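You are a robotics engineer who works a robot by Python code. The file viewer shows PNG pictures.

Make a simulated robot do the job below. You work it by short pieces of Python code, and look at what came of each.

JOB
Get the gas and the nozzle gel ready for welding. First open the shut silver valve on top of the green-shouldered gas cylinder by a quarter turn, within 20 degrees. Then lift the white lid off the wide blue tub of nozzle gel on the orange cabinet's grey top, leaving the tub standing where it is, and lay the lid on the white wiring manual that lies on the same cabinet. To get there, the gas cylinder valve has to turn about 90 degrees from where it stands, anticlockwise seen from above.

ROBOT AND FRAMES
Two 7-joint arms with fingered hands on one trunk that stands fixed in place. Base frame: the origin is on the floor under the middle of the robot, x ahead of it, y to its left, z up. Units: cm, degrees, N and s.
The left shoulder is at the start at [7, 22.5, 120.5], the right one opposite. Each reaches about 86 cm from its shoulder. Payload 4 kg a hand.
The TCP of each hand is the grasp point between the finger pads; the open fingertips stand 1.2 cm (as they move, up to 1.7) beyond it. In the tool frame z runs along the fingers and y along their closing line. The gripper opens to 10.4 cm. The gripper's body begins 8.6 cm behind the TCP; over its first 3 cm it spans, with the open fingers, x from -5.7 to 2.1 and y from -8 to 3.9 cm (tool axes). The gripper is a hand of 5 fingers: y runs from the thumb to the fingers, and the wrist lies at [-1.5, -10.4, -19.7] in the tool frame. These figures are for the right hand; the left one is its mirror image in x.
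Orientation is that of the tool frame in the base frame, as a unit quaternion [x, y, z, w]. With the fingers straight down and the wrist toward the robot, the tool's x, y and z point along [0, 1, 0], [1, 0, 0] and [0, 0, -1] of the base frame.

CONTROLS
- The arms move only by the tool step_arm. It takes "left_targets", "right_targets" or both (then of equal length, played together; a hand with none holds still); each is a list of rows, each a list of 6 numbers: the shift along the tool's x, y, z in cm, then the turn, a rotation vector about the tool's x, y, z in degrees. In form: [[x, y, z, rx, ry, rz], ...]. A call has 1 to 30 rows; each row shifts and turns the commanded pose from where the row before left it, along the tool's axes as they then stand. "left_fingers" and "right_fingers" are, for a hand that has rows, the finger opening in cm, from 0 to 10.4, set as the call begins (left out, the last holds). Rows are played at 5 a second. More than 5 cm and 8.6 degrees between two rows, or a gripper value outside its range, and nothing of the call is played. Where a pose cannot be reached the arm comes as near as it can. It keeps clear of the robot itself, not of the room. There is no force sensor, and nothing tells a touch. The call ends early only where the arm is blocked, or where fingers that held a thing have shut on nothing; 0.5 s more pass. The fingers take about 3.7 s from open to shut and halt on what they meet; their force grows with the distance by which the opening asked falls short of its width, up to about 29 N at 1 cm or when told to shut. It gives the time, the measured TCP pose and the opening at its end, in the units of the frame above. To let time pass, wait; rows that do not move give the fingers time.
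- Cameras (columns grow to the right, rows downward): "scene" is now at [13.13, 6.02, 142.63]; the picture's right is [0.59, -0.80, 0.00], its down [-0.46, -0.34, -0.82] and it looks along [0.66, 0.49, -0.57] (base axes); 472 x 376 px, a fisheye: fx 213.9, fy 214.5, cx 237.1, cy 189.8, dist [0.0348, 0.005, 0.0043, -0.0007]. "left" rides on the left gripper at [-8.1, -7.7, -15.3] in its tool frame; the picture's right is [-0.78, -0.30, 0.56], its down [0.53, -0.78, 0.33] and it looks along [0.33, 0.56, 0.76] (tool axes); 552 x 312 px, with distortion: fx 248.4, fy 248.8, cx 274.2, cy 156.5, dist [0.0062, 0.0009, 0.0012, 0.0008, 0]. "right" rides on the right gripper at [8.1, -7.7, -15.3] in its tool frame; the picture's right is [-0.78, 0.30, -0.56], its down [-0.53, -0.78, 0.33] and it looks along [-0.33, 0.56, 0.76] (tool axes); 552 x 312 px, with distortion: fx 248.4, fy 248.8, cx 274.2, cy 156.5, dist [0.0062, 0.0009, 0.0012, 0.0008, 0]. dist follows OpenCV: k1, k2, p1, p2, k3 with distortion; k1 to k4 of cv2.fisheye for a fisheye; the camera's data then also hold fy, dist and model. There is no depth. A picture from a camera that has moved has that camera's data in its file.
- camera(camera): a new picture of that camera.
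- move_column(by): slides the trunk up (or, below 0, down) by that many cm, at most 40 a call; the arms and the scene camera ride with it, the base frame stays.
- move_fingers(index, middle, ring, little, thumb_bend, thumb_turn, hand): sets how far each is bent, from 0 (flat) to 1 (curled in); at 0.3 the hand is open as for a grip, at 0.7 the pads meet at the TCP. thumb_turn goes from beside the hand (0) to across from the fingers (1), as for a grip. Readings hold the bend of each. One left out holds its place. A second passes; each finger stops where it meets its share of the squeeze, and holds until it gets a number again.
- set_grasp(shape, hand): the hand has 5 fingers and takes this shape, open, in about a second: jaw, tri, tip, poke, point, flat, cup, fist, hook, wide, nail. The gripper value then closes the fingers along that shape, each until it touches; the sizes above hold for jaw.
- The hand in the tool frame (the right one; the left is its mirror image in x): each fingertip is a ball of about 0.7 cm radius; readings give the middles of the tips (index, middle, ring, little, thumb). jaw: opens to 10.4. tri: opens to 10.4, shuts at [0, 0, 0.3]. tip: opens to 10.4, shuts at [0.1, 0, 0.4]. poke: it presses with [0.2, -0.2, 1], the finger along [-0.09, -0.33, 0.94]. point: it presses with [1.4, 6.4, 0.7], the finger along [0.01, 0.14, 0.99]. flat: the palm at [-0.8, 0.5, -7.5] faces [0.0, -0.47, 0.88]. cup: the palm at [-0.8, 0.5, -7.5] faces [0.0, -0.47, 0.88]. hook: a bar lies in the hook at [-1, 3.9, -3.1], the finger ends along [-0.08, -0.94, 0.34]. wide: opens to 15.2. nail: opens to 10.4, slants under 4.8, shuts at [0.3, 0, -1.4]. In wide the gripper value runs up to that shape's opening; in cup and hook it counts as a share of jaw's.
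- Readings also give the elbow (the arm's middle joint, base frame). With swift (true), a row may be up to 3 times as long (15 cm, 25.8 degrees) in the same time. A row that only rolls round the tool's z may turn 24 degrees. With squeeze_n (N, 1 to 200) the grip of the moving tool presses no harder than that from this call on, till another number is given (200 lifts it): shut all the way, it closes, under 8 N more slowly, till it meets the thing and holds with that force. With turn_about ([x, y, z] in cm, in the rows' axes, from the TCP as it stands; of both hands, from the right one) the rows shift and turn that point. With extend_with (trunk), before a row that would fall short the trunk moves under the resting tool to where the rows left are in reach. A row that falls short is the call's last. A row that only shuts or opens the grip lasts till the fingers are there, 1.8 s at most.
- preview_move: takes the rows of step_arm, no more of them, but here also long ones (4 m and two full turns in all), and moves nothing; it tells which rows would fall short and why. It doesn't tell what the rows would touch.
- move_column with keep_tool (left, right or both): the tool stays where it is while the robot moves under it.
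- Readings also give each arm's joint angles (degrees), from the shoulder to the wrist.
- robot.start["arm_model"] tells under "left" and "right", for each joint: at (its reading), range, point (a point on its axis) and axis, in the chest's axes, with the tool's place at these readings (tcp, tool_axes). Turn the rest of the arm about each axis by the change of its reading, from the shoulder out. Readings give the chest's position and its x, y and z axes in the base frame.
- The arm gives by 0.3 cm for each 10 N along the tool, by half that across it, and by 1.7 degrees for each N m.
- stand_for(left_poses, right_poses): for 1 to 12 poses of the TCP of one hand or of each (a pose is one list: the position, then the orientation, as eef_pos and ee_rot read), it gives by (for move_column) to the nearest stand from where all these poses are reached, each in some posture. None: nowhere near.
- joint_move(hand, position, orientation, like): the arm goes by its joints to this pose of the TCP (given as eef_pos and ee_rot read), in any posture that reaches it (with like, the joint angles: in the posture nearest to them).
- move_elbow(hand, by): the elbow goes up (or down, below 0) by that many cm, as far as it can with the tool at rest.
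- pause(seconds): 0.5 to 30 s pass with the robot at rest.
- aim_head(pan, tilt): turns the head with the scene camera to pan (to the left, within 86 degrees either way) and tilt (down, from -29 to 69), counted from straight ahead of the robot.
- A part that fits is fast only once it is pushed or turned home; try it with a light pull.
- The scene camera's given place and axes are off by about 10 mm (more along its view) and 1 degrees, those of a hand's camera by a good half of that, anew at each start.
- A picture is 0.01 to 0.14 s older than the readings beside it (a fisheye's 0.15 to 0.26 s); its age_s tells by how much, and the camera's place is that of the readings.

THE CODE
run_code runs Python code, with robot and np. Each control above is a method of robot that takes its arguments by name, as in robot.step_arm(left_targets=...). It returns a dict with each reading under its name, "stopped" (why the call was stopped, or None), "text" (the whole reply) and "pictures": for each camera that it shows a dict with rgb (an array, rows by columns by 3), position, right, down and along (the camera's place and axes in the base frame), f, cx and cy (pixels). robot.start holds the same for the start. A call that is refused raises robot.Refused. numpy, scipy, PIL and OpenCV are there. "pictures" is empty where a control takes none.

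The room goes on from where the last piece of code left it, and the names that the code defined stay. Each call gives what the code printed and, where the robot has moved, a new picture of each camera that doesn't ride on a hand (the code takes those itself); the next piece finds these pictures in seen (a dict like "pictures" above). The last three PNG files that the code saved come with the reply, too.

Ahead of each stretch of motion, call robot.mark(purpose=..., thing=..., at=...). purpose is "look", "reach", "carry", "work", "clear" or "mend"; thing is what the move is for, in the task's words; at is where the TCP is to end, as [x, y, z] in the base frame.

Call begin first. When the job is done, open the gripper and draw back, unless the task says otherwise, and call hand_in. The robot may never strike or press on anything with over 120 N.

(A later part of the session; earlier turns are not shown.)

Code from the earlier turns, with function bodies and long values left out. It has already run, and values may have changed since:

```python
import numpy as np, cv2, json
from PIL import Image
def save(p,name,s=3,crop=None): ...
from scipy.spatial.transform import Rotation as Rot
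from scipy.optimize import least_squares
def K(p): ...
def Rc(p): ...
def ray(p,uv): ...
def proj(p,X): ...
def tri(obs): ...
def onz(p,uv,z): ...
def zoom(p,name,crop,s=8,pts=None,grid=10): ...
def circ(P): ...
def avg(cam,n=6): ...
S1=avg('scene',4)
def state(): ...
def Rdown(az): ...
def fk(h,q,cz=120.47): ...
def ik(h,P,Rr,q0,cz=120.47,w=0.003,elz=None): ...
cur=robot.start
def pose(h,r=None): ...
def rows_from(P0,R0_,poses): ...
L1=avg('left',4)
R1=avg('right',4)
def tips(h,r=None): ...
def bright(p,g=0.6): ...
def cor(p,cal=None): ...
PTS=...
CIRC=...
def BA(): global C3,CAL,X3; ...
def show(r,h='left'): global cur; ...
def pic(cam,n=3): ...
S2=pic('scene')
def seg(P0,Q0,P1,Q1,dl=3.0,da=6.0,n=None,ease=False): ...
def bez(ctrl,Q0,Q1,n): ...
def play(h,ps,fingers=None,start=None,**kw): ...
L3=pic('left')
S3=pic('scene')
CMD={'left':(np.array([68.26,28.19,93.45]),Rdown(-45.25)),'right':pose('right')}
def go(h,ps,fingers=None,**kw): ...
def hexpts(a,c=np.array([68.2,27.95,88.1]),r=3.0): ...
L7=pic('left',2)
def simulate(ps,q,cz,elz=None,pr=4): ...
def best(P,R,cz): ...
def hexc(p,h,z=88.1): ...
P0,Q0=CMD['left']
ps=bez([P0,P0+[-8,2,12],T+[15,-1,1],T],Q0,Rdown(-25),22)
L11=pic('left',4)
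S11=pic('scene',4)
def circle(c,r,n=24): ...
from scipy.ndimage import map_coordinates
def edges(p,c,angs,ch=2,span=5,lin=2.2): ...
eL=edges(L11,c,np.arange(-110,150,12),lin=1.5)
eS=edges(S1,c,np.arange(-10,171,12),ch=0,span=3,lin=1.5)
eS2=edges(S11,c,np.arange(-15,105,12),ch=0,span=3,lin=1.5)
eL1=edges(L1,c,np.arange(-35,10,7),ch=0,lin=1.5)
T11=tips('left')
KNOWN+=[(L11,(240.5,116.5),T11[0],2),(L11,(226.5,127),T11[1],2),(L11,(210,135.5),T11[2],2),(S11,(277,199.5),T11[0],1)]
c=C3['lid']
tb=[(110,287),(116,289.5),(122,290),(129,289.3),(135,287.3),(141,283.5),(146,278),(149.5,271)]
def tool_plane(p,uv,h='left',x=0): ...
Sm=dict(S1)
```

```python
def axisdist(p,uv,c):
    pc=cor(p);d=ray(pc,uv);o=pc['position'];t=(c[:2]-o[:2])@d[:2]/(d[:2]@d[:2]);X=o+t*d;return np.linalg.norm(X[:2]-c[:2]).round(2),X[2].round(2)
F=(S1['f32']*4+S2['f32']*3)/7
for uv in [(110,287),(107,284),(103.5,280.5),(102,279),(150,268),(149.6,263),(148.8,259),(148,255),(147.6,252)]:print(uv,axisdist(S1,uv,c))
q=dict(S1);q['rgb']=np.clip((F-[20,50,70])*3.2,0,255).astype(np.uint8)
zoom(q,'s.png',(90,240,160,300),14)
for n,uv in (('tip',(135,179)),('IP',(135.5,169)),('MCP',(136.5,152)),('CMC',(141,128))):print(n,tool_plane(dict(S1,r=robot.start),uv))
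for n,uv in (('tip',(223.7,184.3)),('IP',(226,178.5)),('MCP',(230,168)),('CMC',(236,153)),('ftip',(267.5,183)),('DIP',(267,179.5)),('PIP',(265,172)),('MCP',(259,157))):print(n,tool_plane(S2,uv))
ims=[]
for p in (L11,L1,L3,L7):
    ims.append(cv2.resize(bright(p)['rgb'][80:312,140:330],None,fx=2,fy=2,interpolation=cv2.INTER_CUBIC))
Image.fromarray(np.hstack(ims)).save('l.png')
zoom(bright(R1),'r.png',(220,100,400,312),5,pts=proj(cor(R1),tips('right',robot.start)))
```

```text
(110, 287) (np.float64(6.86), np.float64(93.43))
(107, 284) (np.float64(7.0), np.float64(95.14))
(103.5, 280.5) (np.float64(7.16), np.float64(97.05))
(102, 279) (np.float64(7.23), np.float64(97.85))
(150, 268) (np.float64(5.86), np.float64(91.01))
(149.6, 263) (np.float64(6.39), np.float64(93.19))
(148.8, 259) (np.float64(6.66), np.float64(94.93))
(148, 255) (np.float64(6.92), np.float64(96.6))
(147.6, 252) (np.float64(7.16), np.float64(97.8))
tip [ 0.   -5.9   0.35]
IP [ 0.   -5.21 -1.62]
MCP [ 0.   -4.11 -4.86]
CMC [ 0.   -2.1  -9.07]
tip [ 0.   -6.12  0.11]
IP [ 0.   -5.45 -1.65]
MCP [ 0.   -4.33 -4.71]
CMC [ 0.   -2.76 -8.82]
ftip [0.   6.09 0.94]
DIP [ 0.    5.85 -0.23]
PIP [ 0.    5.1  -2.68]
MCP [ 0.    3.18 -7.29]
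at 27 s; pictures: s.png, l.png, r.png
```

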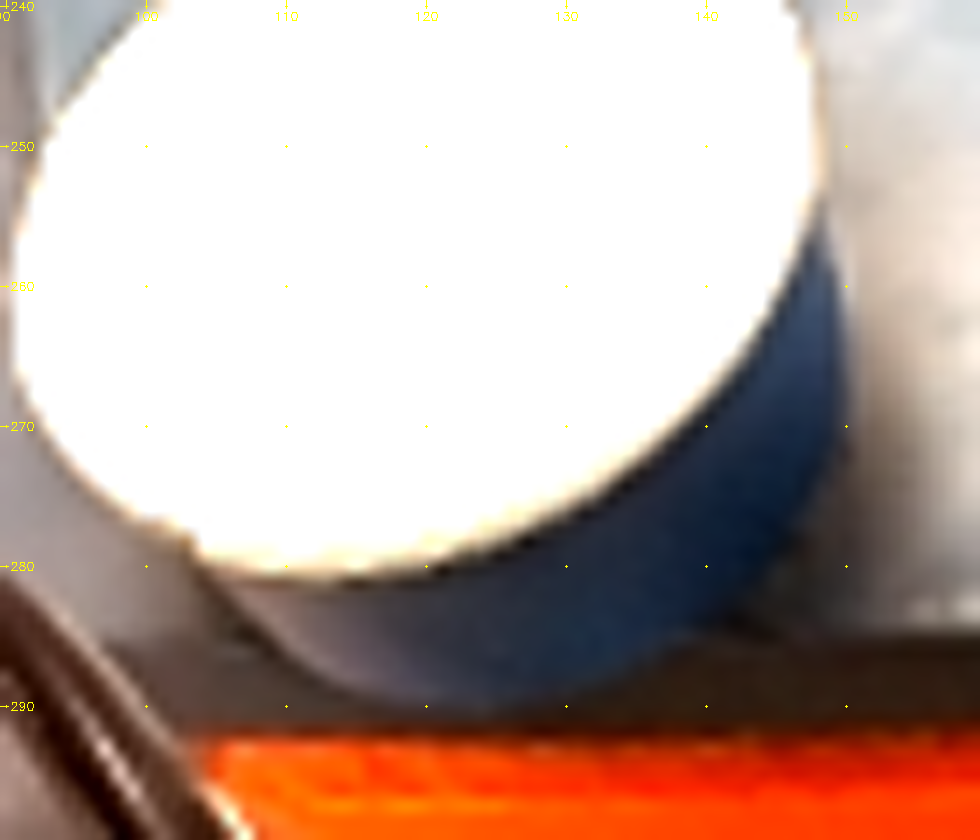

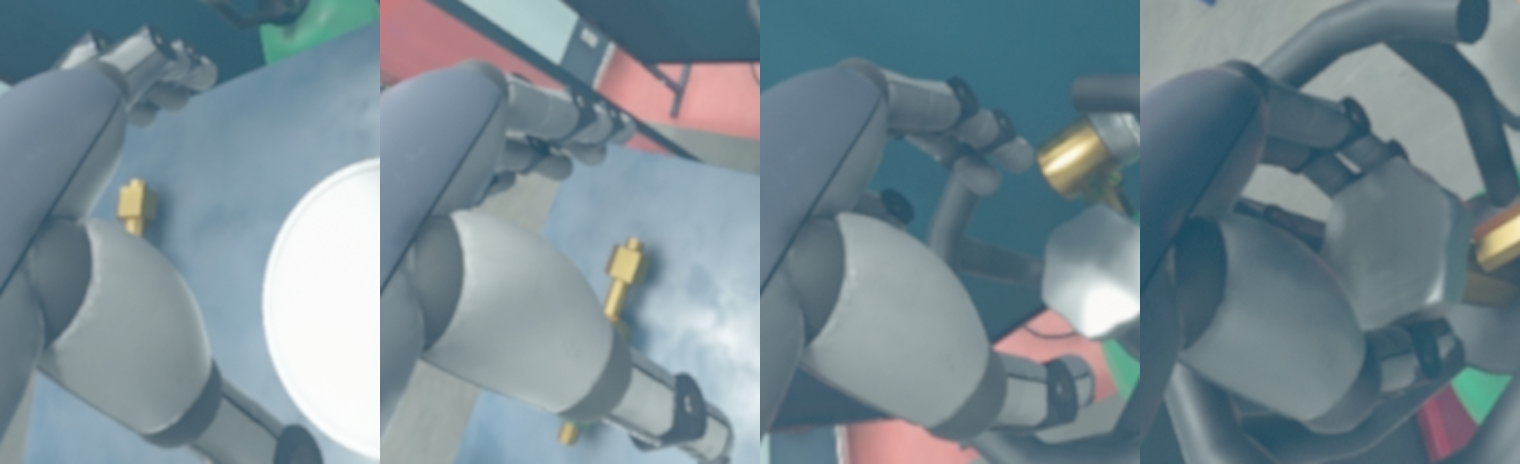

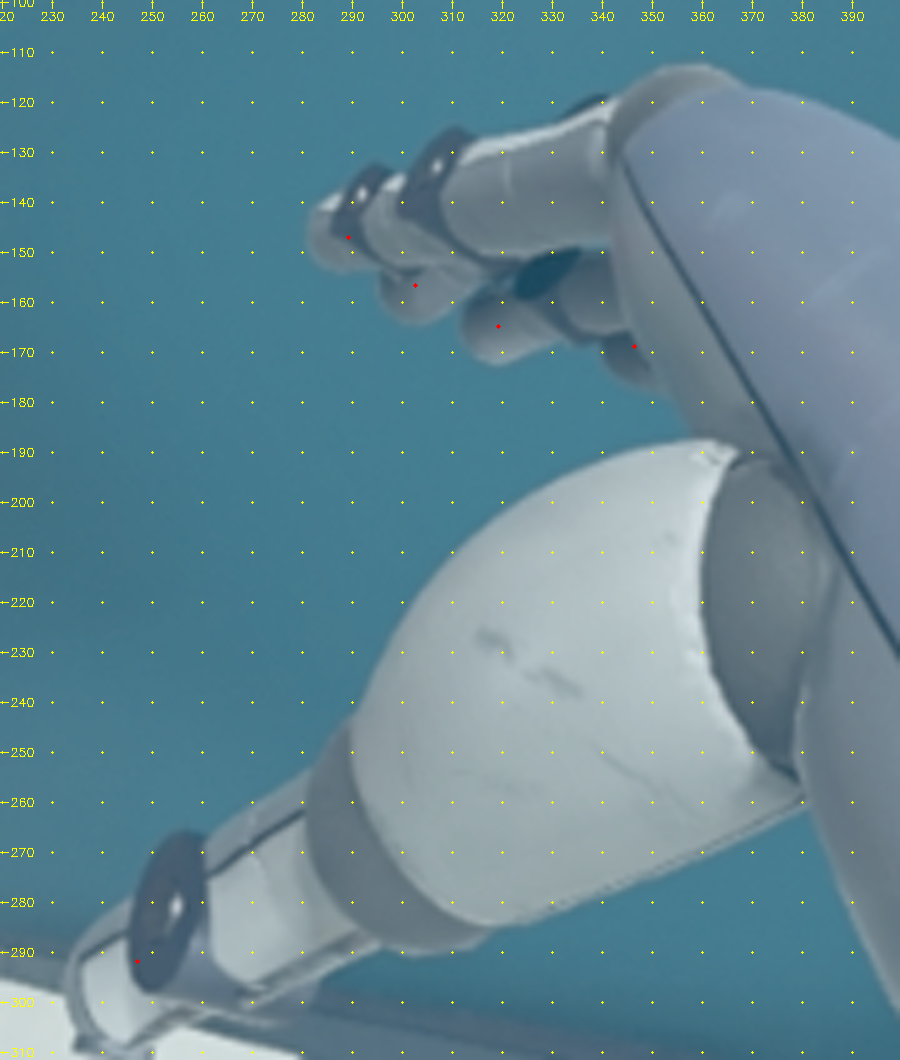

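```python
def Rside(phi,th):
    u=np.array([np.cos(np.radians(phi)),np.sin(np.radians(phi)),0]);k=np.array([0,0,1.]);t=np.radians(th)
    z=u*np.cos(t)-k*np.sin(t);y=-u*np.sin(t)-k*np.cos(t)
    return Rot.from_matrix(np.c_[np.cross(y,z),y,z])
def U(phi): return np.array([np.cos(np.radians(phi)),np.sin(np.radians(phi)),0])
LC=C3['lid'][:3].copy()
MAN=onz(cor(S3),[(96.5,208.7),(75.5,252.5),(14,250.5),(39.5,212.3)],95.2);MC=MAN.mean(0);print(MAN,MC)
for phi,phi2 in ((155,125),(135,115),(115,100),(180,125)):
    G=LC-U(phi)*7.7-[0,0,0.45];Pl=MC-U(phi2)*7.7+[0,0,2.3]
    ps=seg(*CMD['left'],G-U(phi)*4+[0,0,2],Rside(phi,22),n=8)+seg(G-U(phi)*4+[0,0,2],Rside(phi,22),G,Rside(phi,20),n=4)+seg(G+[0,0,4],Rside(phi,20),Pl+[0,0,7],Rside(phi2,24),n=8)+[(Pl,Rside(phi2,28))]
    print(phi,phi2,robot.preview_move(left_targets=rows_from(*CMD['left'],ps))['text'][:250])
    simulate(ps,np.array(cur['left_joint angles']),132.45)
```

```text
[[ 26.21  80.75  95.2 ]
 [ 11.03  65.67  95.2 ]
 [ -9.98  87.47  95.2 ]
 [  5.03 102.83  95.2 ]] [ 8.07 84.18 95.2 ]
155 125 every row is in reach
left fingertips at the last pose, as now bent (base frame): [[15.0, 73.5, 91.1], [16.3, 74.5, 91.0], [17.9, 75.1, 91.2], [20.3, 74.9, 92.6], [11.1, 80.1, 105.8]]
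    [ 25.83  45.05 108.19] [ 105.  108. -106.  128.   85.  -89.   -4.] 0.0 [ -1.08  54.49 129.67]
    [ 31.16  42.68 103.38] [  92.   70. -114.  104.   90.  -99.   10.] 0.0 [ 20.18  52.87 132.08]
    [ 27.53  44.37 101.38] [  88.   74. -115.  107.   87.  -98.    9.] 0.0 [ 17.68  53.82 131.3 ]
    [ 20.01  61.12 104.94] [  93.  101. -111.  108.   68.  -99.  -31.] 0.0 [  2.55  55.3  131.5 ]
    [ 12.49  77.87 104.5 ] [  86.  113. -106.   89.   63.  -77.  -71.] 0.0 [ -4.11  53.7  132.73]
    [12.49 77.87 97.5 ] [  86.  108. -119.   83.   68.  -65.  -69.] 0.0 [ -1.68  54.46 132.05]
135 115 every row is in reach
left fingertips at the last pose, as now bent (base frame): [[13.0, 72.5, 91.1], [14.5, 73.2, 91.0], [16.1, 73.6, 91.2], [18.5, 72.9, 92.6], [10.3, 79.6, 105.8]]
    [ 24.66  43.38 108.19] [ 105.  110. -107.  135.   82.  -89.   -9.] 0.0 [ -1.85  54.27 129.46]
    [ 28.83  39.35 103.38] [  92.   67. -116.  119.   83.  -99.    8.] 0.0 [ 21.52  52.25 132.14]
    [ 26.    42.18 101.38] [  89.   72. -118.  120.   78.  -98.    6.] 0.0 [ 18.81  53.41 131.33]
    [ 18.66  59.69 104.94] [  95.  107. -114.  120.   59.  -98.  -39.] 0.0 [ -0.97  54.61 131.01]
    [ 11.33  77.2  104.5 ] [  86.  119. -107.   97.   59.  -73.  -78.] 0.0 [ -7.46  52.28 133.  ]
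    [11.33 77.2  97.5 ] [  88.  115. -119.   90.   63.  -62.  -76.] 0.0 [ -5.19  53.28 131.9 ]
115 100 every row is in reach
left fingertips at the last pose, as now bent (base frame): [[9.7, 71.6, 91.1], [11.4, 71.9, 91.0], [13.0, 71.9, 91.2], [15.2, 70.6, 92.6], [9.0, 79.2, 105.8]]
    [ 23.    42.22 108.19] [ 105.  113. -106.  142.   79.  -88.  -16.] 0.23 [ -3.67  53.67 129.09]
    [ 25.5   37.02 103.38] [  90.   65. -118.  134.   74. -101.    7.] 0.0 [ 22.53  51.72 131.5 ]
    [ 23.81  40.64 101.38] [  85.   71. -119.  134.   66. -101.    3.] 0.0 [ 19.09  53.26 130.52]
    [ 16.61  58.62 104.94] [  86.  116. -111.  133.   50.  -91.  -49.] 0.0 [ -5.71  53.08 132.73]
    [  9.41  76.6  104.5 ] [  83.  128. -107.  104.   57.  -63.  -91.] 0.0 [-11.91  49.63 134.03]
    [ 9.41 76.6  97.5 ] [  88.  123. -119.   97.   58.  -55.  -90.] 0.0 [ -9.76  51.06 132.18]
180 125 every row is in reach
left fingertips at the last pose, as now bent (base frame): [[14.9, 73.5, 91.1], [16.3, 74.5, 91.0], [17.8, 75.1, 91.2], [20.3, 74.9, 92.6], [11.1, 80.1, 105.8]]
    [ 26.37  47.52 108.19] [ 105.  109. -106.  120.   89.  -89.   -0.] 0.0 [ -1.39  54.41 129.59]
    [ 32.26  47.62 103.38] [  92.   73. -114.   87.   99.  -98.   12.] 0.0 [ 18.16  53.67 132.01]
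    [ 28.26  47.62 101.38] [  89.   78. -114.   92.   97.  -96.   14.] 0.0 [ 15.74  54.42 131.41]
    [ 20.37  62.75 104.94] [  93.   98. -111.   97.   74. -100.  -27.] 0.0 [  4.42  55.5  131.61]
    [ 12.49  77.87 104.5 ] [  86.  113. -107.   89.   63.  -78.  -71.] 0.0 [ -4.14  53.68 132.62]
    [12.49 77.87 97.5 ] [  86.  108. -119.   83.   68.  -65.  -69.] 0.0 [ -1.67  54.46 132.07]
at 27 s; pictures: scene
```

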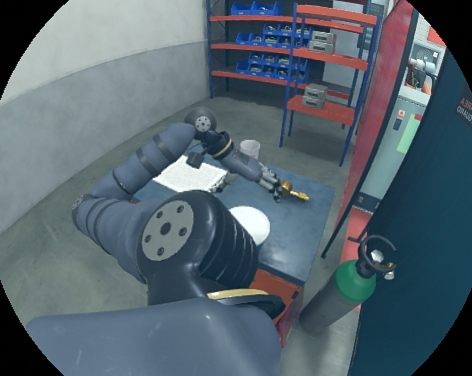

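```python
PHI=135;TH=20
G=LC-U(PHI)*7.7-[0,0,0.45];PRE=G-U(PHI)*3.0
P0,Q0=CMD['left']
ps=bez([P0,PRE-U(PHI)*2.5+[0,0,9],PRE],Q0,Rside(PHI,TH),17)
def clear(X):
    r=np.linalg.norm(X[:,:2]-LC[:2],axis=1);return np.minimum(np.hypot(np.maximum(r-7.8,0),np.maximum(X[:,2]-LC[2],0)),X[:,2]-94.7).min().round(1)
cl=[]
for i,(P,R) in enumerate(ps):
    w=max(2.7,5.9-1.2*0.2*i);cl.append(clear(P+R.apply([[0,w,.4],[0,-w,.3],[0,2.7,.4],[2.5,1,-2.5],[0,4.5,-2.7]])))
print(cl,np.abs(np.array(rows_from(P0,Q0,ps))).max(0))
assert min(cl)>1.8
robot.mark(purpose='reach',thing='white lid of the nozzle gel tub',at=G.tolist())
show(robot.set_grasp(shape='tri',hand='left'))
r=go('left',ps,fingers=4.0)
L12=pic('left',4);S12=pic('scene',4)
save(L12,'l0.png',2)
zoom(bright(L12,0.8),'l.png',(210,120,420,312),5,pts=proj(cor(L12),circle(LC,7.77,48)+circle(LC-[0,0,1],7.77,48)[30:]+list(tips('left'))))
save(S12,'s.png',3)
```

```text
[np.float64(10.3), np.float64(9.8), np.float64(9.2), np.float64(8.6), np.float64(8.0), np.float64(7.4), np.float64(6.9), np.float64(6.4), np.float64(5.9), np.float64(5.4), np.float64(5.0), np.float64(4.6), np.float64(4.4), np.float64(4.2), np.float64(3.6), np.float64(3.1), np.float64(2.6)] [0.36 1.28 0.5  5.23 0.92 1.32]
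t 28.3 stopped None
left [ 20.56  47.36 113.09] y [ 0.91 -0.42  0.  ] z [ 0.01  0.   -1.  ] az -25.1 w 9.69 q [116.5, 143.5, -93.7, 129.6, 103.8, -83.1, -36.9] el [-15.59, 43.53, 121.33] cz 132.47
  bend [0.31, 0.29, 0.92, 0.91, 0.34, 0.99] tips [[-0.95, 5.89, 0.26], [0.95, 6.04, 0.42], [2.59, -0.69, -4.99], [3.7, -0.75, -5.48], [0.05, -5.98, 0.18]]
t 32.2 stopped None
left [ 28.15  40.   101.35] y [ 0.24 -0.24 -0.94] z [-0.67  0.66 -0.34] az -45.2 w 3.95 q [89.9, 66.3, -118.4, 117.2, 81.1, -97.7, 8.4] el [21.85, 51.9, 131.64] cz 132.44
  bend [0.55, 0.55, 0.95, 0.96, 0.55, 1.0] tips [[-0.8, 2.66, 0.44], [0.92, 2.65, 0.42], [2.47, -0.75, -5.46], [3.71, -0.8, -6.1], [0.03, -2.81, 0.31]]
at 32 s; pictures: scene, l0.png, l.png, s.png
```

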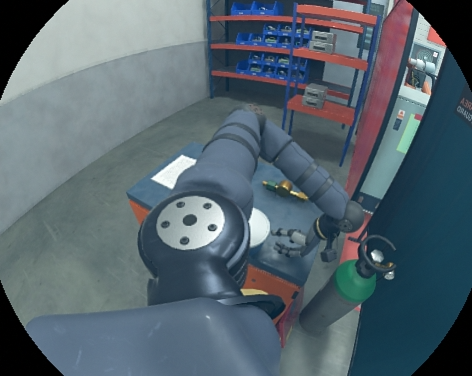

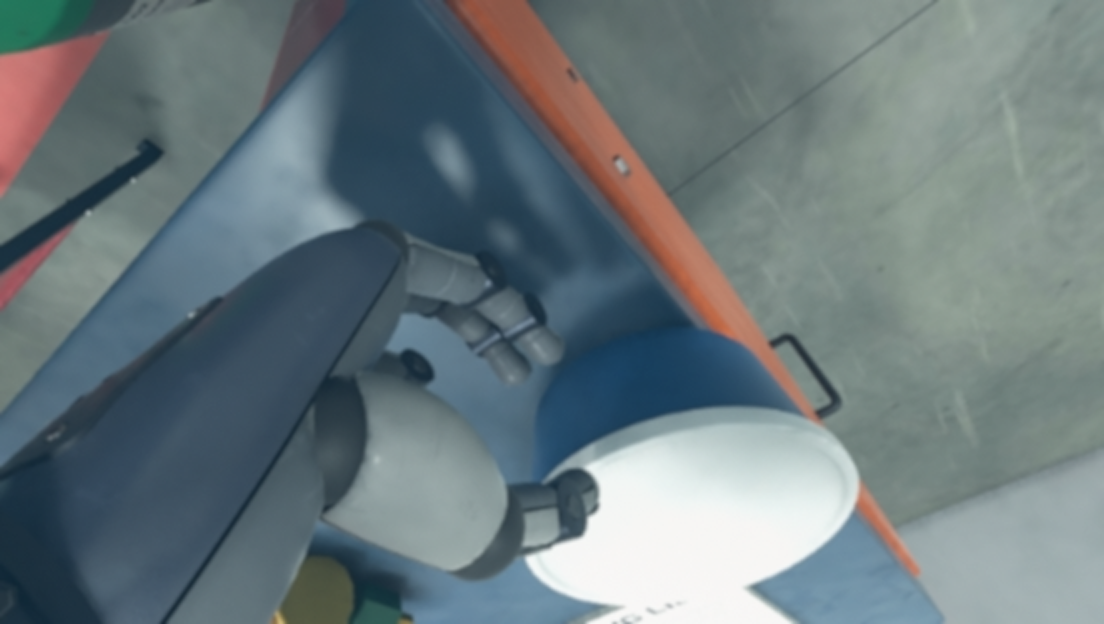

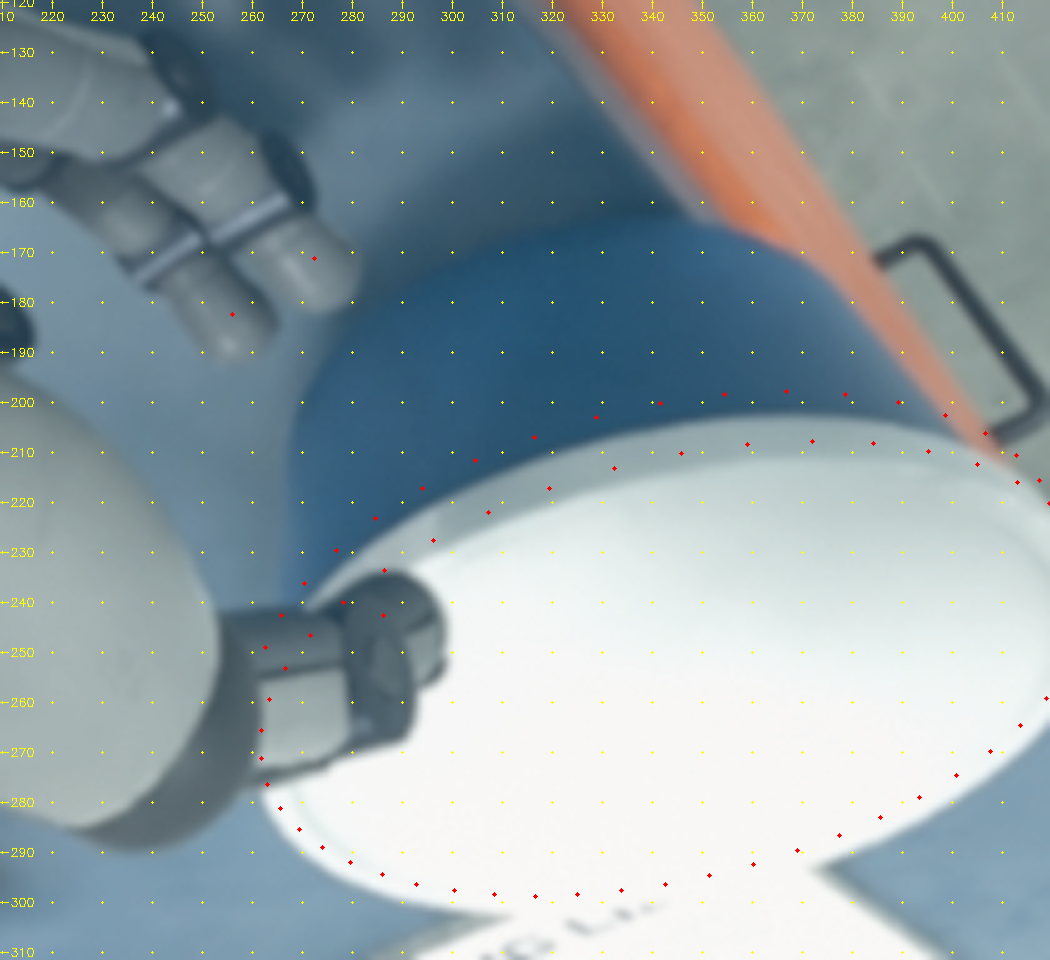

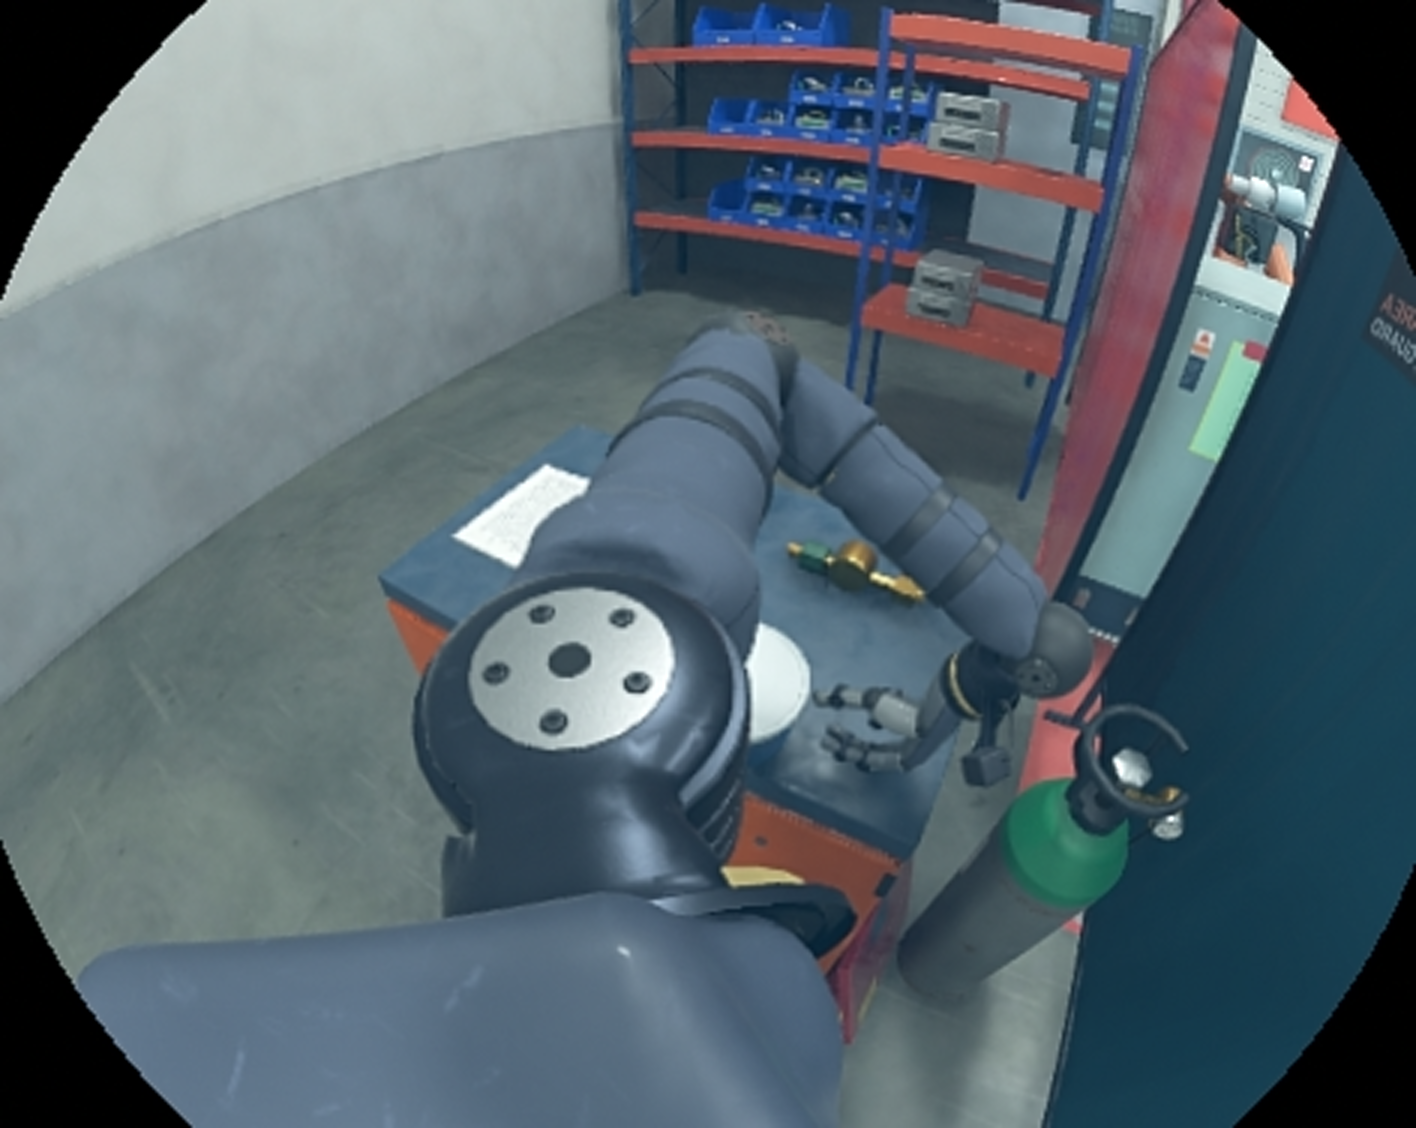

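```python
def refine(p,pts,ch=0,span=3):
    im=(p['f32'][:,:,ch]/255.)**1.3;pts=np.array(pts,float);out=[]
    T=np.gradient(pts,axis=0)
    for u,t in zip(pts,T):
        n=np.array([t[1],-t[0]]);n/=np.linalg.norm(n);s=np.linspace(-span,span,20*span+1);uv=u+s[:,None]*n
        v=map_coordinates(im,[uv[:,1],uv[:,0]],order=3);g=abs(np.gradient(v));k=g.argmax()
        w=np.clip(g-0.5*g[k],0,None)*(abs(s-s[k])<2);out.append(tuple(u+n*(w@s/w.sum())))
    return out
top12=refine(L12,[(263,282),(268,289),(280,296),(295,301),(305,302)])+refine(L12,[(380,289.5),(395,281.5),(410,270.5),(422,258)])+refine(L12,[(300,228),(315,222),(330,217),(350,212.5),(370,211),(390,212.3)],span=2)
low12=refine(L12,[(275,236),(290,224.5),(305,216),(320,210),(340,204.5),(360,202.3),(380,202.5),(397,205.5),(414,214),(424,225)])
bot12=refine(L12,[(268,202),(273,190),(285,178),(300,170.5),(320,164.5),(340,162.5),(358,165.5),(370,171)])
silR=refine(L12,[(382,182),(388,189),(394,196.5),(399,202.5)]);silL=refine(L12,[(266.8,215),(266.3,225),(266,233),(266,238)])
CIRC['lid'][1].append((L12,top12));T12=tips('left')
KNOWN+=[(L12,(273,173),T12[0],2),(L12,(256,184),T12[1],2)]
BA();c=C3['lid']
for z in (101.9,102.1,102.3):print('top',z,circ(onz(cor(L12),top12,z)),circ(onz(cor(L11),eL,z)))
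for z in (101.0,101.2,101.4):print('low',z,circ(onz(cor(L12),low12,z)))
for z in (94.5,94.8,95.1):print('bot',z,circ(onz(cor(L12),bot12,z)))
print([axisdist(L12,uv,c) for uv in silR]);print([axisdist(L12,uv,c) for uv in silL])
zoom(bright(L12,0.8),'l.png',(240,150,440,312),6,pts=top12+low12+bot12+silR+silL,grid=0)
zoom(L12,'l2.png',(370,180,440,270),12)
zoom(bright(S12),'s.png',(240,200,320,275),12,pts=proj(cor(S12),T12[[0,1,4]]))
```

```text
{'s': array([ 0.17,  0.21,  1.41,  0.43, -0.68, -0.29]), 'l': array([ 0.01, -0.27,  0.47, -0.12, -0.16, -0.58]), 'r': array([-0.01, -0.32, -0.  , -0.17,  0.4 ,  0.22])} rms 0.6 max 3.53
endA [75.12 25.8  90.91] [0.1  0.08 0.17]
endB [70.22 20.76 90.98] [0.17 0.09 0.22]
regtip [49.03 55.99 97.37] [0.27 0.21 0.33]
regnut [47.15 57.76 97.42] [0.26 0.23 0.33]
regtip2 [35.47 69.47 97.3 ] [0.26 0.93 0.93]
valve [67.9  27.85 88.61] [0.08 0.06 0.16]
man2 [-8.86 84.36 97.12] [0.79 2.91 1.87]
man3 [ 5.69 98.31 97.56] [0.38 3.85 2.09]
cabcorner [33.36 27.45 94.79] [0.1  0.09 0.22]
ring [67.94 27.81 90.83  7.41] [0.04 0.04 0.09 0.03]
lid [ 20.65  47.59 102.08   7.74] [0.05 0.05 0.04 0.03]
top 101.9 (array([20.51, 47.98]), np.float64(7.91), np.float64(0.03)) (array([20.67, 47.63]), np.float64(7.77), np.float64(0.01))
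top 102.1 (array([20.69, 47.6 ]), np.float64(7.77), np.float64(0.03)) (array([20.59, 47.59]), np.float64(7.71), np.float64(0.01))
top 102.3 (array([20.87, 47.22]), np.float64(7.63), np.float64(0.03)) (array([20.51, 47.56]), np.float64(7.65), np.float64(0.01))
low 101.0 (array([20.48, 47.85]), np.float64(7.71), np.float64(0.07))
low 101.2 (array([20.65, 47.5 ]), np.float64(7.59), np.float64(0.07))
low 101.4 (array([20.81, 47.14]), np.float64(7.46), np.float64(0.07))
bot 94.5 (array([20.73, 47.79]), np.float64(6.5), np.float64(0.22))
bot 94.8 (array([20.89, 47.44]), np.float64(6.4), np.float64(0.22))
bot 95.1 (array([21.04, 47.1 ]), np.float64(6.3), np.float64(0.21))
[(np.float64(6.68), np.float64(95.55)), (np.float64(6.79), np.float64(96.69)), (np.float64(6.91), np.float64(97.8)), (np.float64(6.99), np.float64(98.64))]
[(np.float64(6.81), np.float64(95.32)), (np.float64(6.84), np.float64(96.68)), (np.float64(7.08), np.float64(97.71)), (np.float64(7.11), np.float64(98.32))]
at 32 s; pictures: l.png, l2.png, s.png
```

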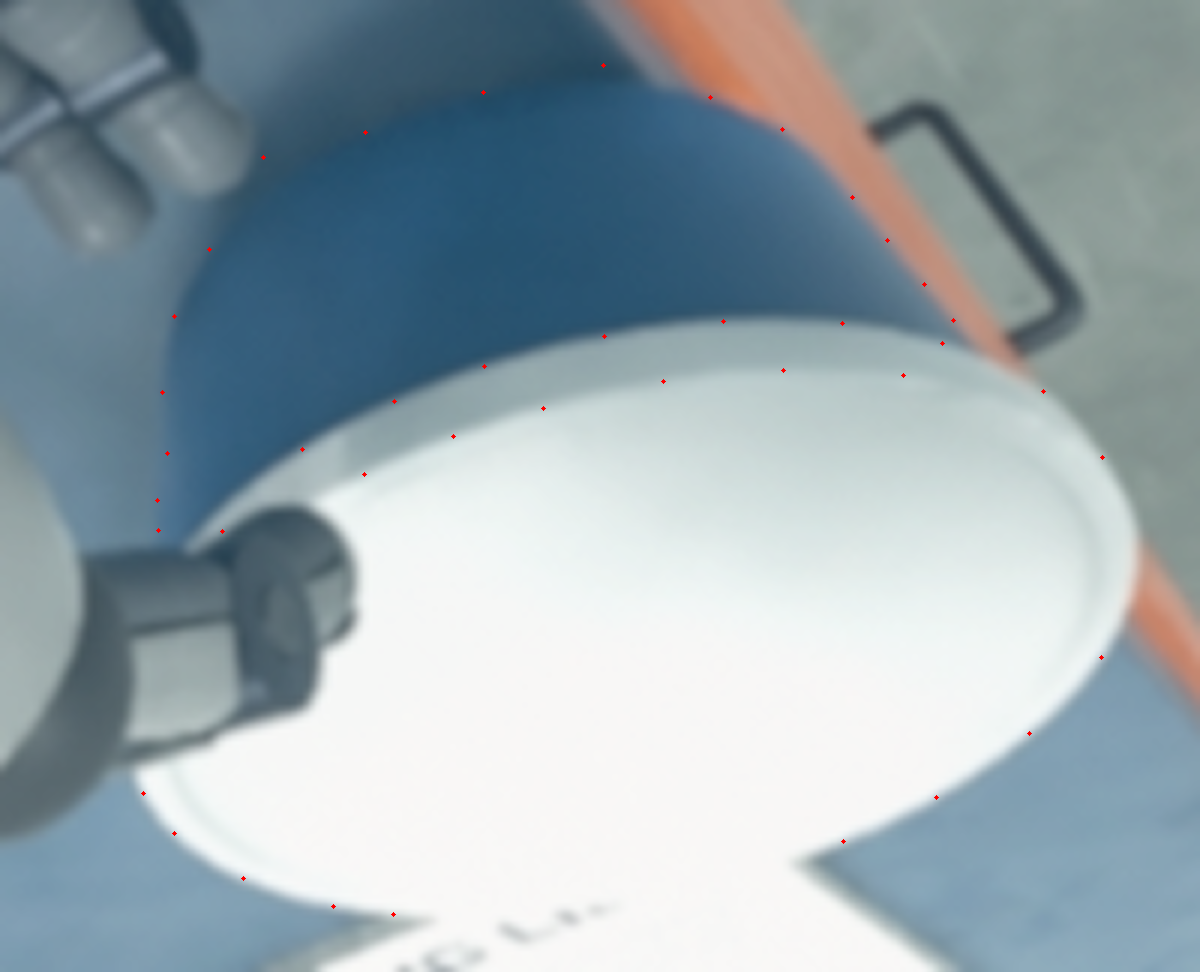

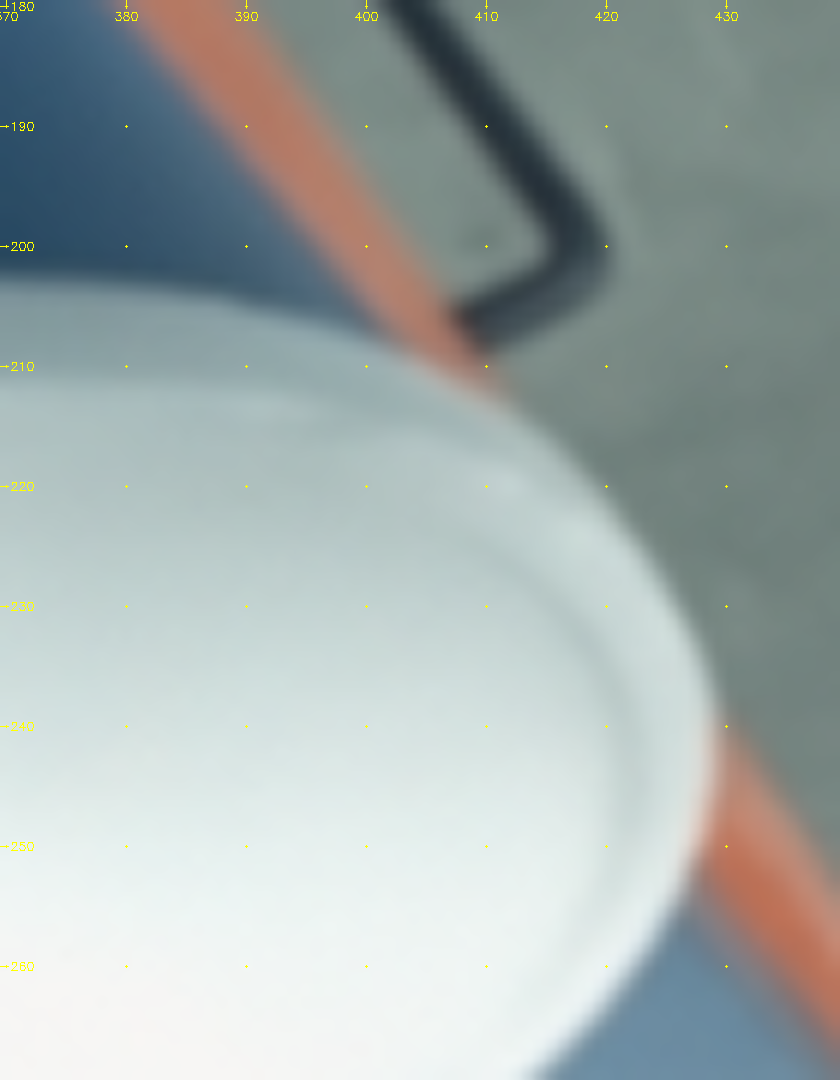

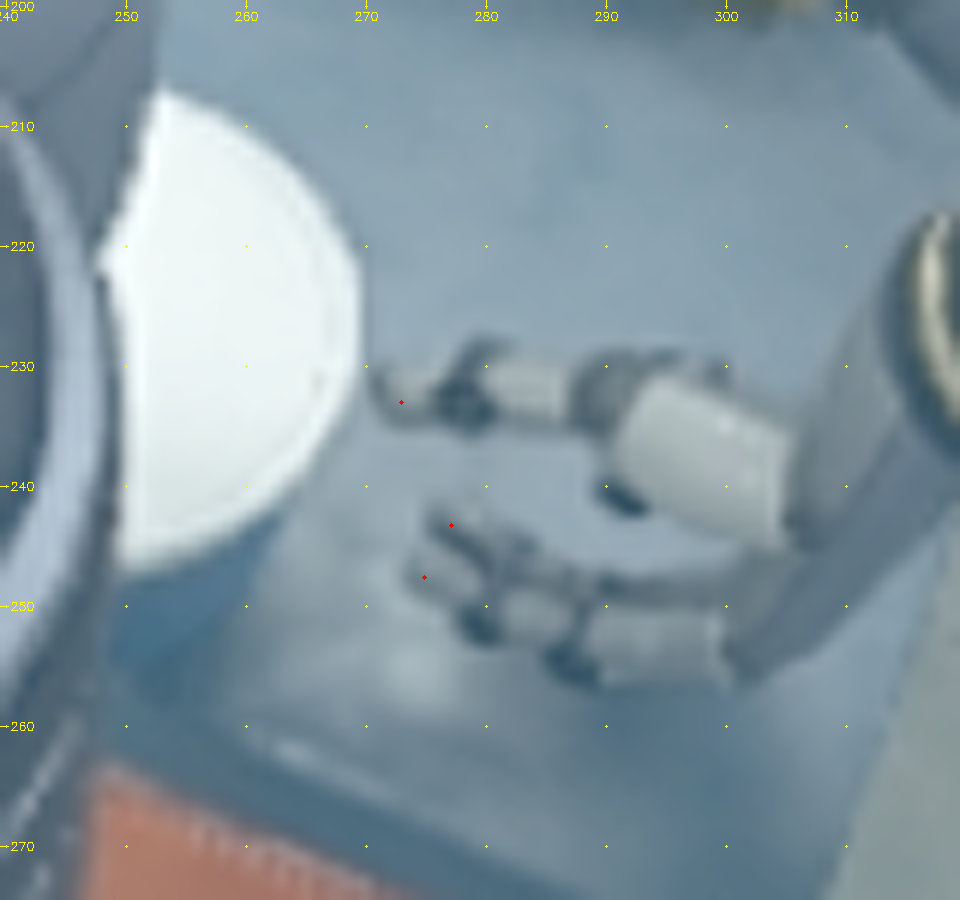

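```python
LC=C3['lid'][:3].copy();TH=16
G=np.r_[LC[:2],101.75]-U(PHI)*7.88
r=go('left',seg(*CMD['left'],G,Rside(PHI,TH),n=4,ease=True),fingers=2.6)
L13=pic('left',4);S13=pic('scene',4)
def rz(X):X=np.atleast_2d(X);return np.c_[np.linalg.norm(X[:,:2]-LC[:2],axis=1),X[:,2]]
print(rz(tips('left')))
zoom(bright(L13,0.8),'l.png',(210,130,440,312),5,pts=proj(cor(L13),circle(LC,7.74,48)+circle(LC-[0,0,.95],7.62,48)[30:]+list(tips('left'))))
zoom(bright(S13),'s.png',(240,200,320,275),12,pts=proj(cor(S13),tips('left')[[0,1,4]]))
```

```text
t 33.5 stopped None
left [ 26.09  42.16 101.71] y [ 0.2  -0.19 -0.96] z [-0.68  0.68 -0.28] az -44.8 w 2.31 q [89.8, 69.1, -119.7, 118.4, 79.5, -100.6, 7.4] el [20.31, 52.65, 131.29] cz 132.44
  bend [0.6, 0.61, 0.95, 0.96, 0.61, 1.0] tips [[-0.89, 2.0, 0.4], [0.9, 1.96, 0.39], [2.49, -0.67, -5.57], [3.64, -0.77, -6.21], [0.0, -1.84, 0.32]]
[[  7.9   99.68]
 [  7.91  99.72]
 [ 13.09 103.89]
 [ 13.93 104.17]
 [  6.87 103.39]]
at 33 s; pictures: scene, l.png, s.png
```

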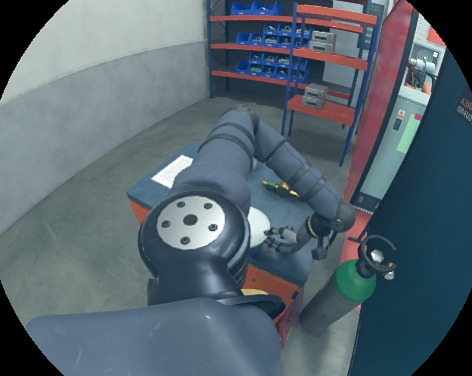

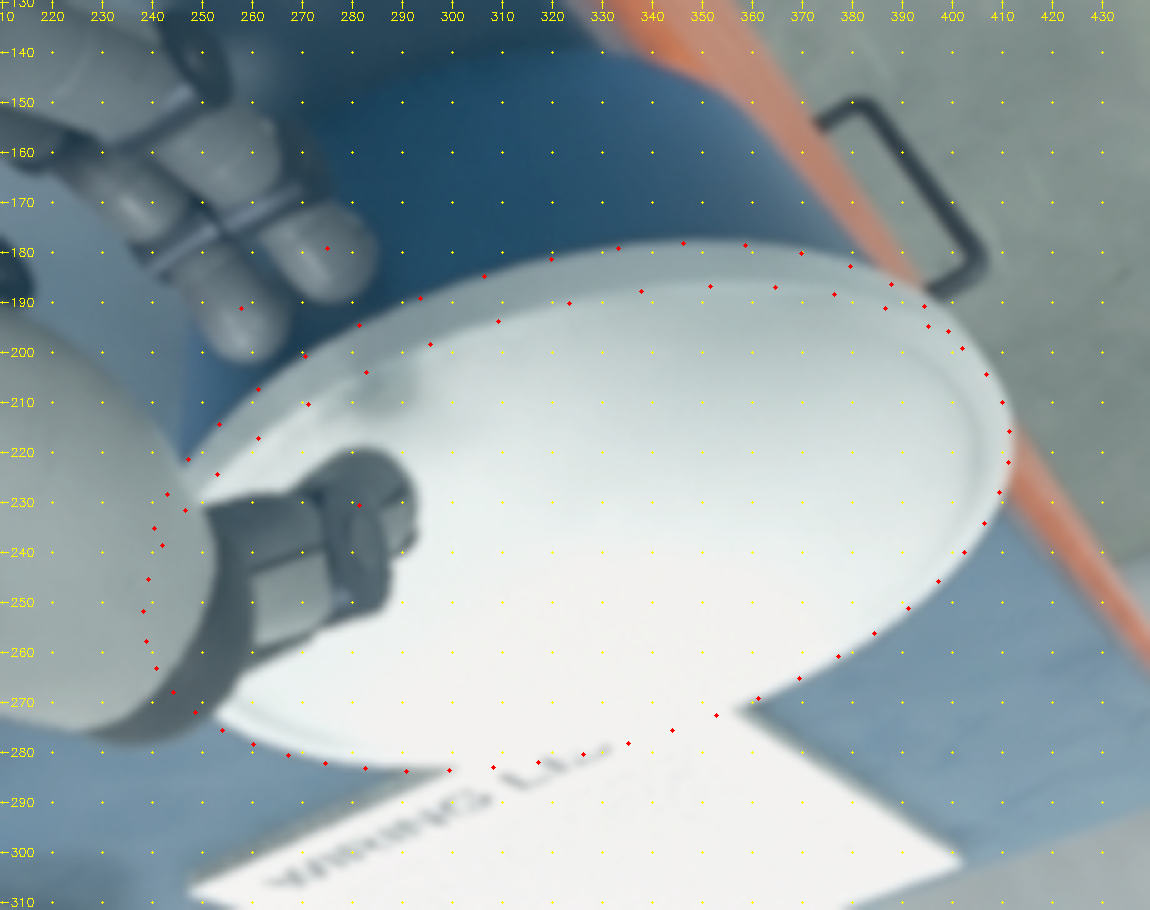

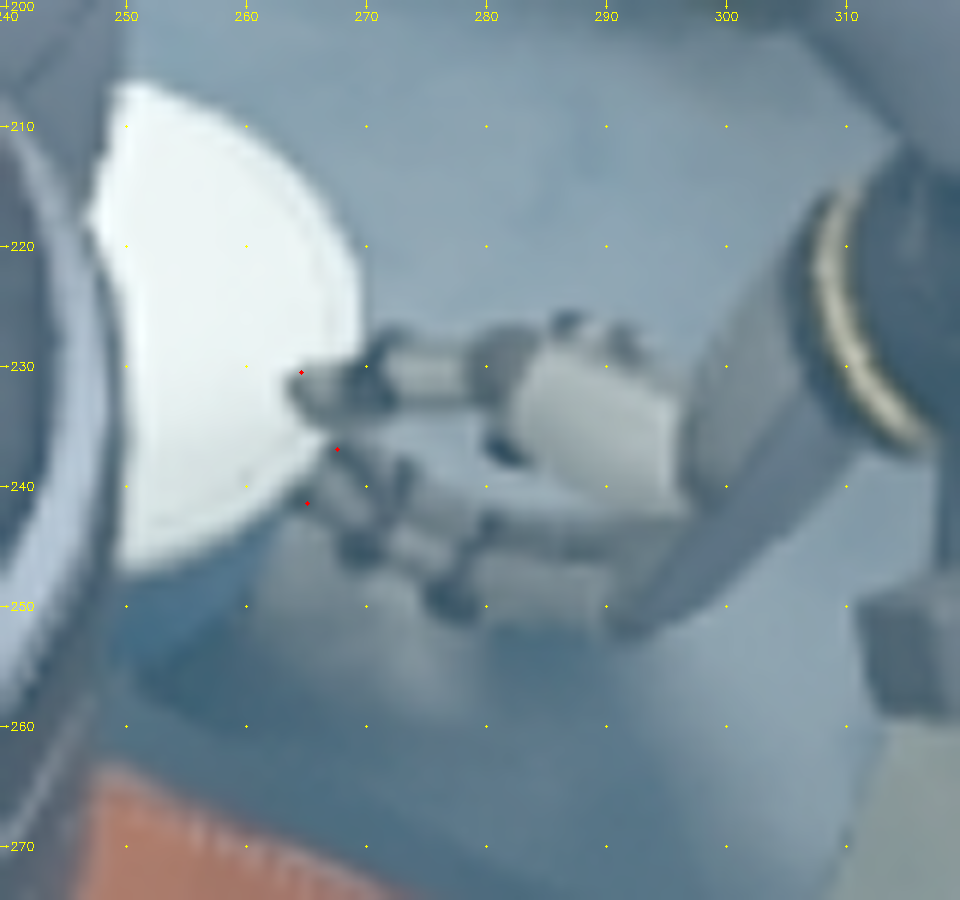

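```python
r=go('left',[CMD['left']],fingers=0)
L14=pic('left',3);S14=pic('scene',3)
print(rz(tips('left')))
zoom(bright(L14,0.8),'l.png',(210,130,440,312),5,pts=proj(cor(L14),circle(LC,7.74,48)+circle(LC-[0,0,.95],7.62,48)[30:]+list(tips('left'))))
zoom(bright(S14),'s.png',(240,200,320,275),12,pts=proj(cor(S14),tips('left')[[0,1,4]]))
```

```text
t 35.2 stopped None
left [ 26.19  42.01 101.99] y [ 0.2  -0.2  -0.96] z [-0.68  0.68 -0.28] az -44.6 w 0.23 q [89.8, 69.2, -119.7, 118.3, 79.5, -100.6, 7.3] el [20.44, 52.56, 131.56] cz 132.49
  bend [0.71, 0.7, 0.99, 1.0, 0.69, 1.0] tips [[-0.41, 0.33, 0.31], [0.9, 0.73, 0.35], [2.53, -0.71, -6.12], [3.61, -0.83, -6.7], [0.09, -0.29, -0.01]]
[[  7.67 101.59]
 [  7.78 101.19]
 [ 13.77 104.38]
 [ 14.51 104.65]
 [  7.79 102.27]]
at 35 s; pictures: scene, l.png, s.png
```

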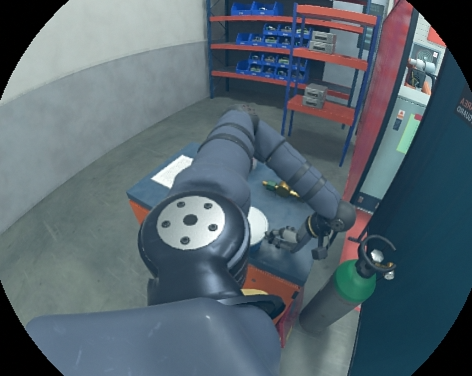

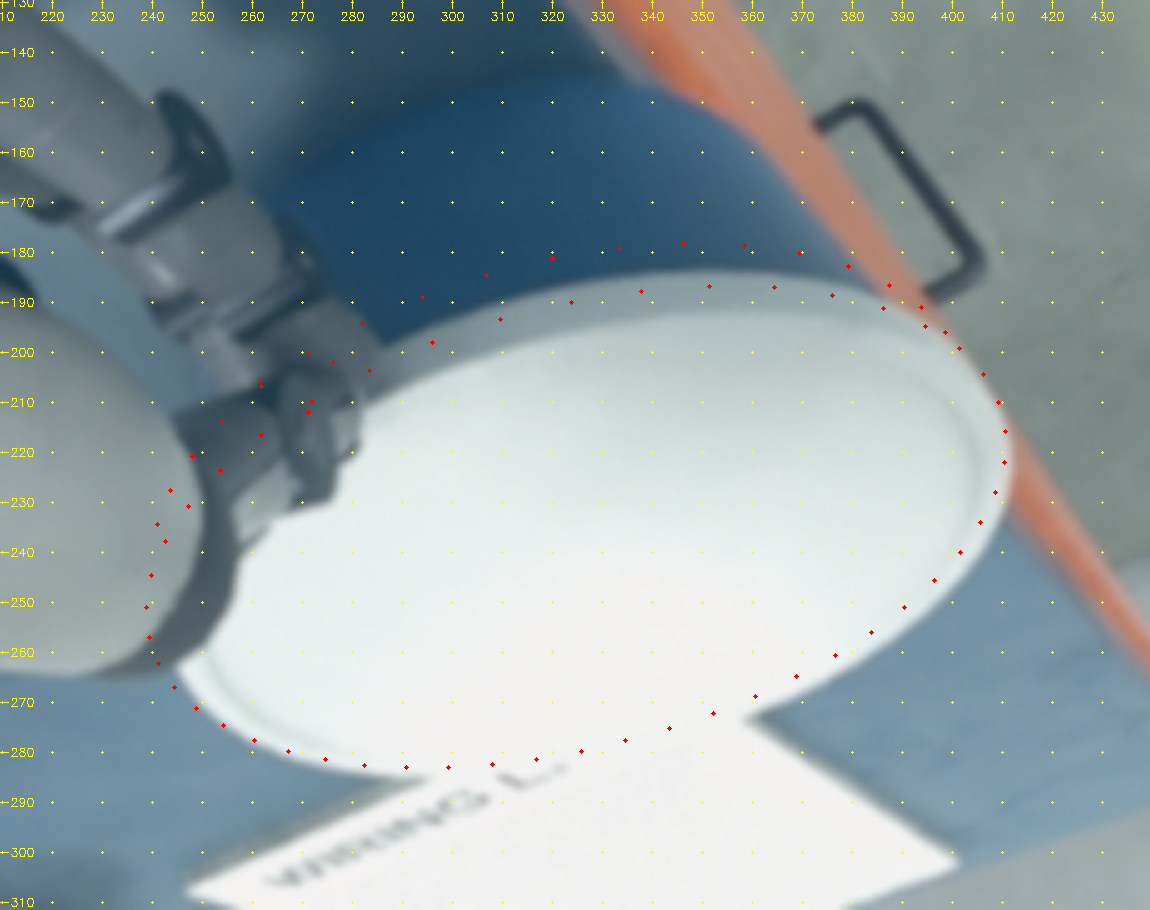

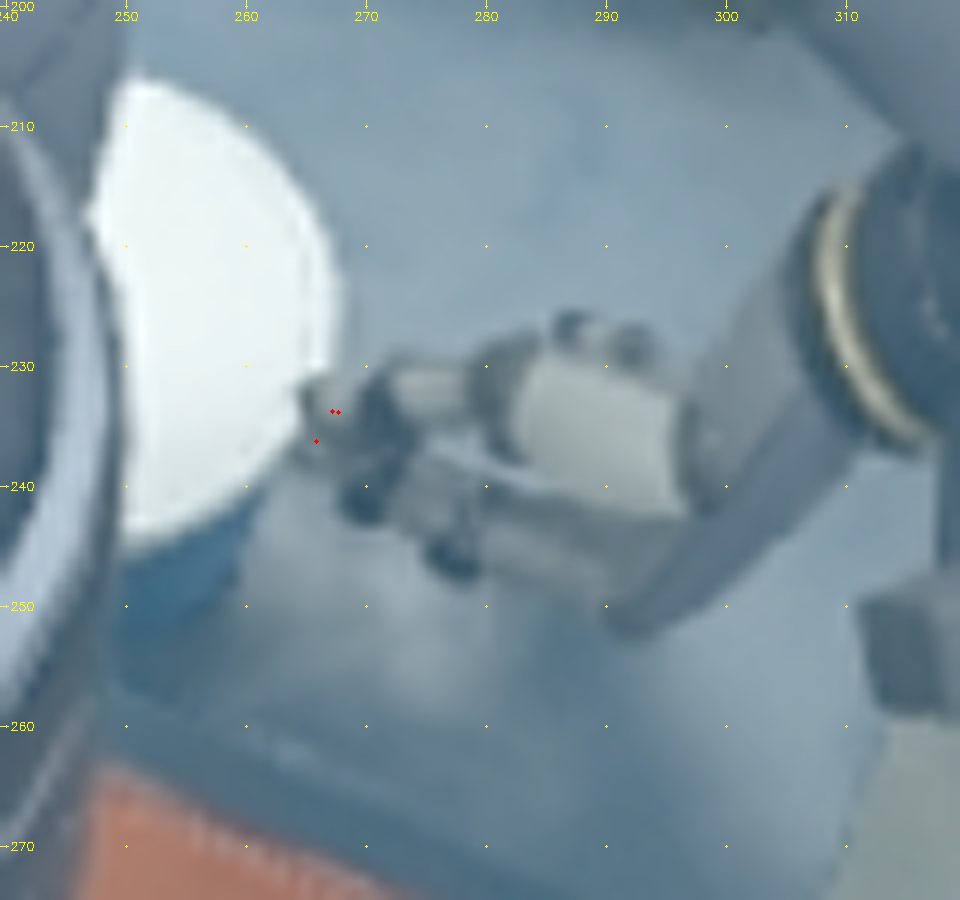

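```python
def cmdcam(p,PR):
    # camera data re-based on a given TCP pose
    P,R=pose('left',p['r']);P2,R2=PR;D=R2*R.inv();q=dict(p)
    q['position']=P2+D.apply(p['position']-P)
    for k in ('right','down','along'):q[k]=D.apply(p[k])
    return q
def fitlid(p,c0,tops,lows,it=3):
    c=np.array(c0[:3],float)
    for k in range(it):
        eT=edges(p,np.r_[c,7.74],tops,ch=0,span=4,lin=1.3);eB=edges(p,np.r_[c-[0,0,.95],7.62],lows,ch=0,span=4,lin=1.0)
        def f(x):
            return np.r_[np.linalg.norm(onz(cor(p),eT,x[2])[:,:2]-x[:2],axis=1)-7.74,np.linalg.norm(onz(cor(p),eB,x[2]-.95)[:,:2]-x[:2],axis=1)-7.62]
        s=least_squares(f,c,loss='soft_l1',f_scale=0.05);c=s.x
    return c,np.std(s.fun).round(3)
for p in (L13,L14,L12):
    P,R=pose('left',p['r']);print(R.inv().apply(p['position']-P))
tops=[60,70,80,135,145,155,165,175];lows=[-140,-125,-110,-95,-80,-70,-62]
print(fitlid(L13,LC,tops,lows),fitlid(L14,LC+U(135)*0.65,tops,lows))
print(L13['position'],L14['position'],CMD['left'][0])
q=dict(L13);q['f32']=L14['f32'];print(fitlid(q,LC+U(135)*0.65,tops,lows))
d=np.dstack([L13['rgb'][:,:,1],L14['rgb'][:,:,1],L14['rgb'][:,:,1]]);save(d,'l.png',2.5)
```

```text
[ -8.18  -7.89 -15.25]
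[ -8.15  -7.73 -15.17]
[ -8.11  -7.8  -15.15]
(array([ 20.45,  47.55, 102.05]), np.float64(0.046)) (array([ 20.17,  48.13, 102.12]), np.float64(0.199))
[ 29.12  27.55 113.5 ] [ 29.23  27.46 113.62] [ 26.22  42.02 101.75]
(array([ 20.1 ,  48.24, 102.01]), np.float64(0.177))
at 35 s; pictures: l.png
```

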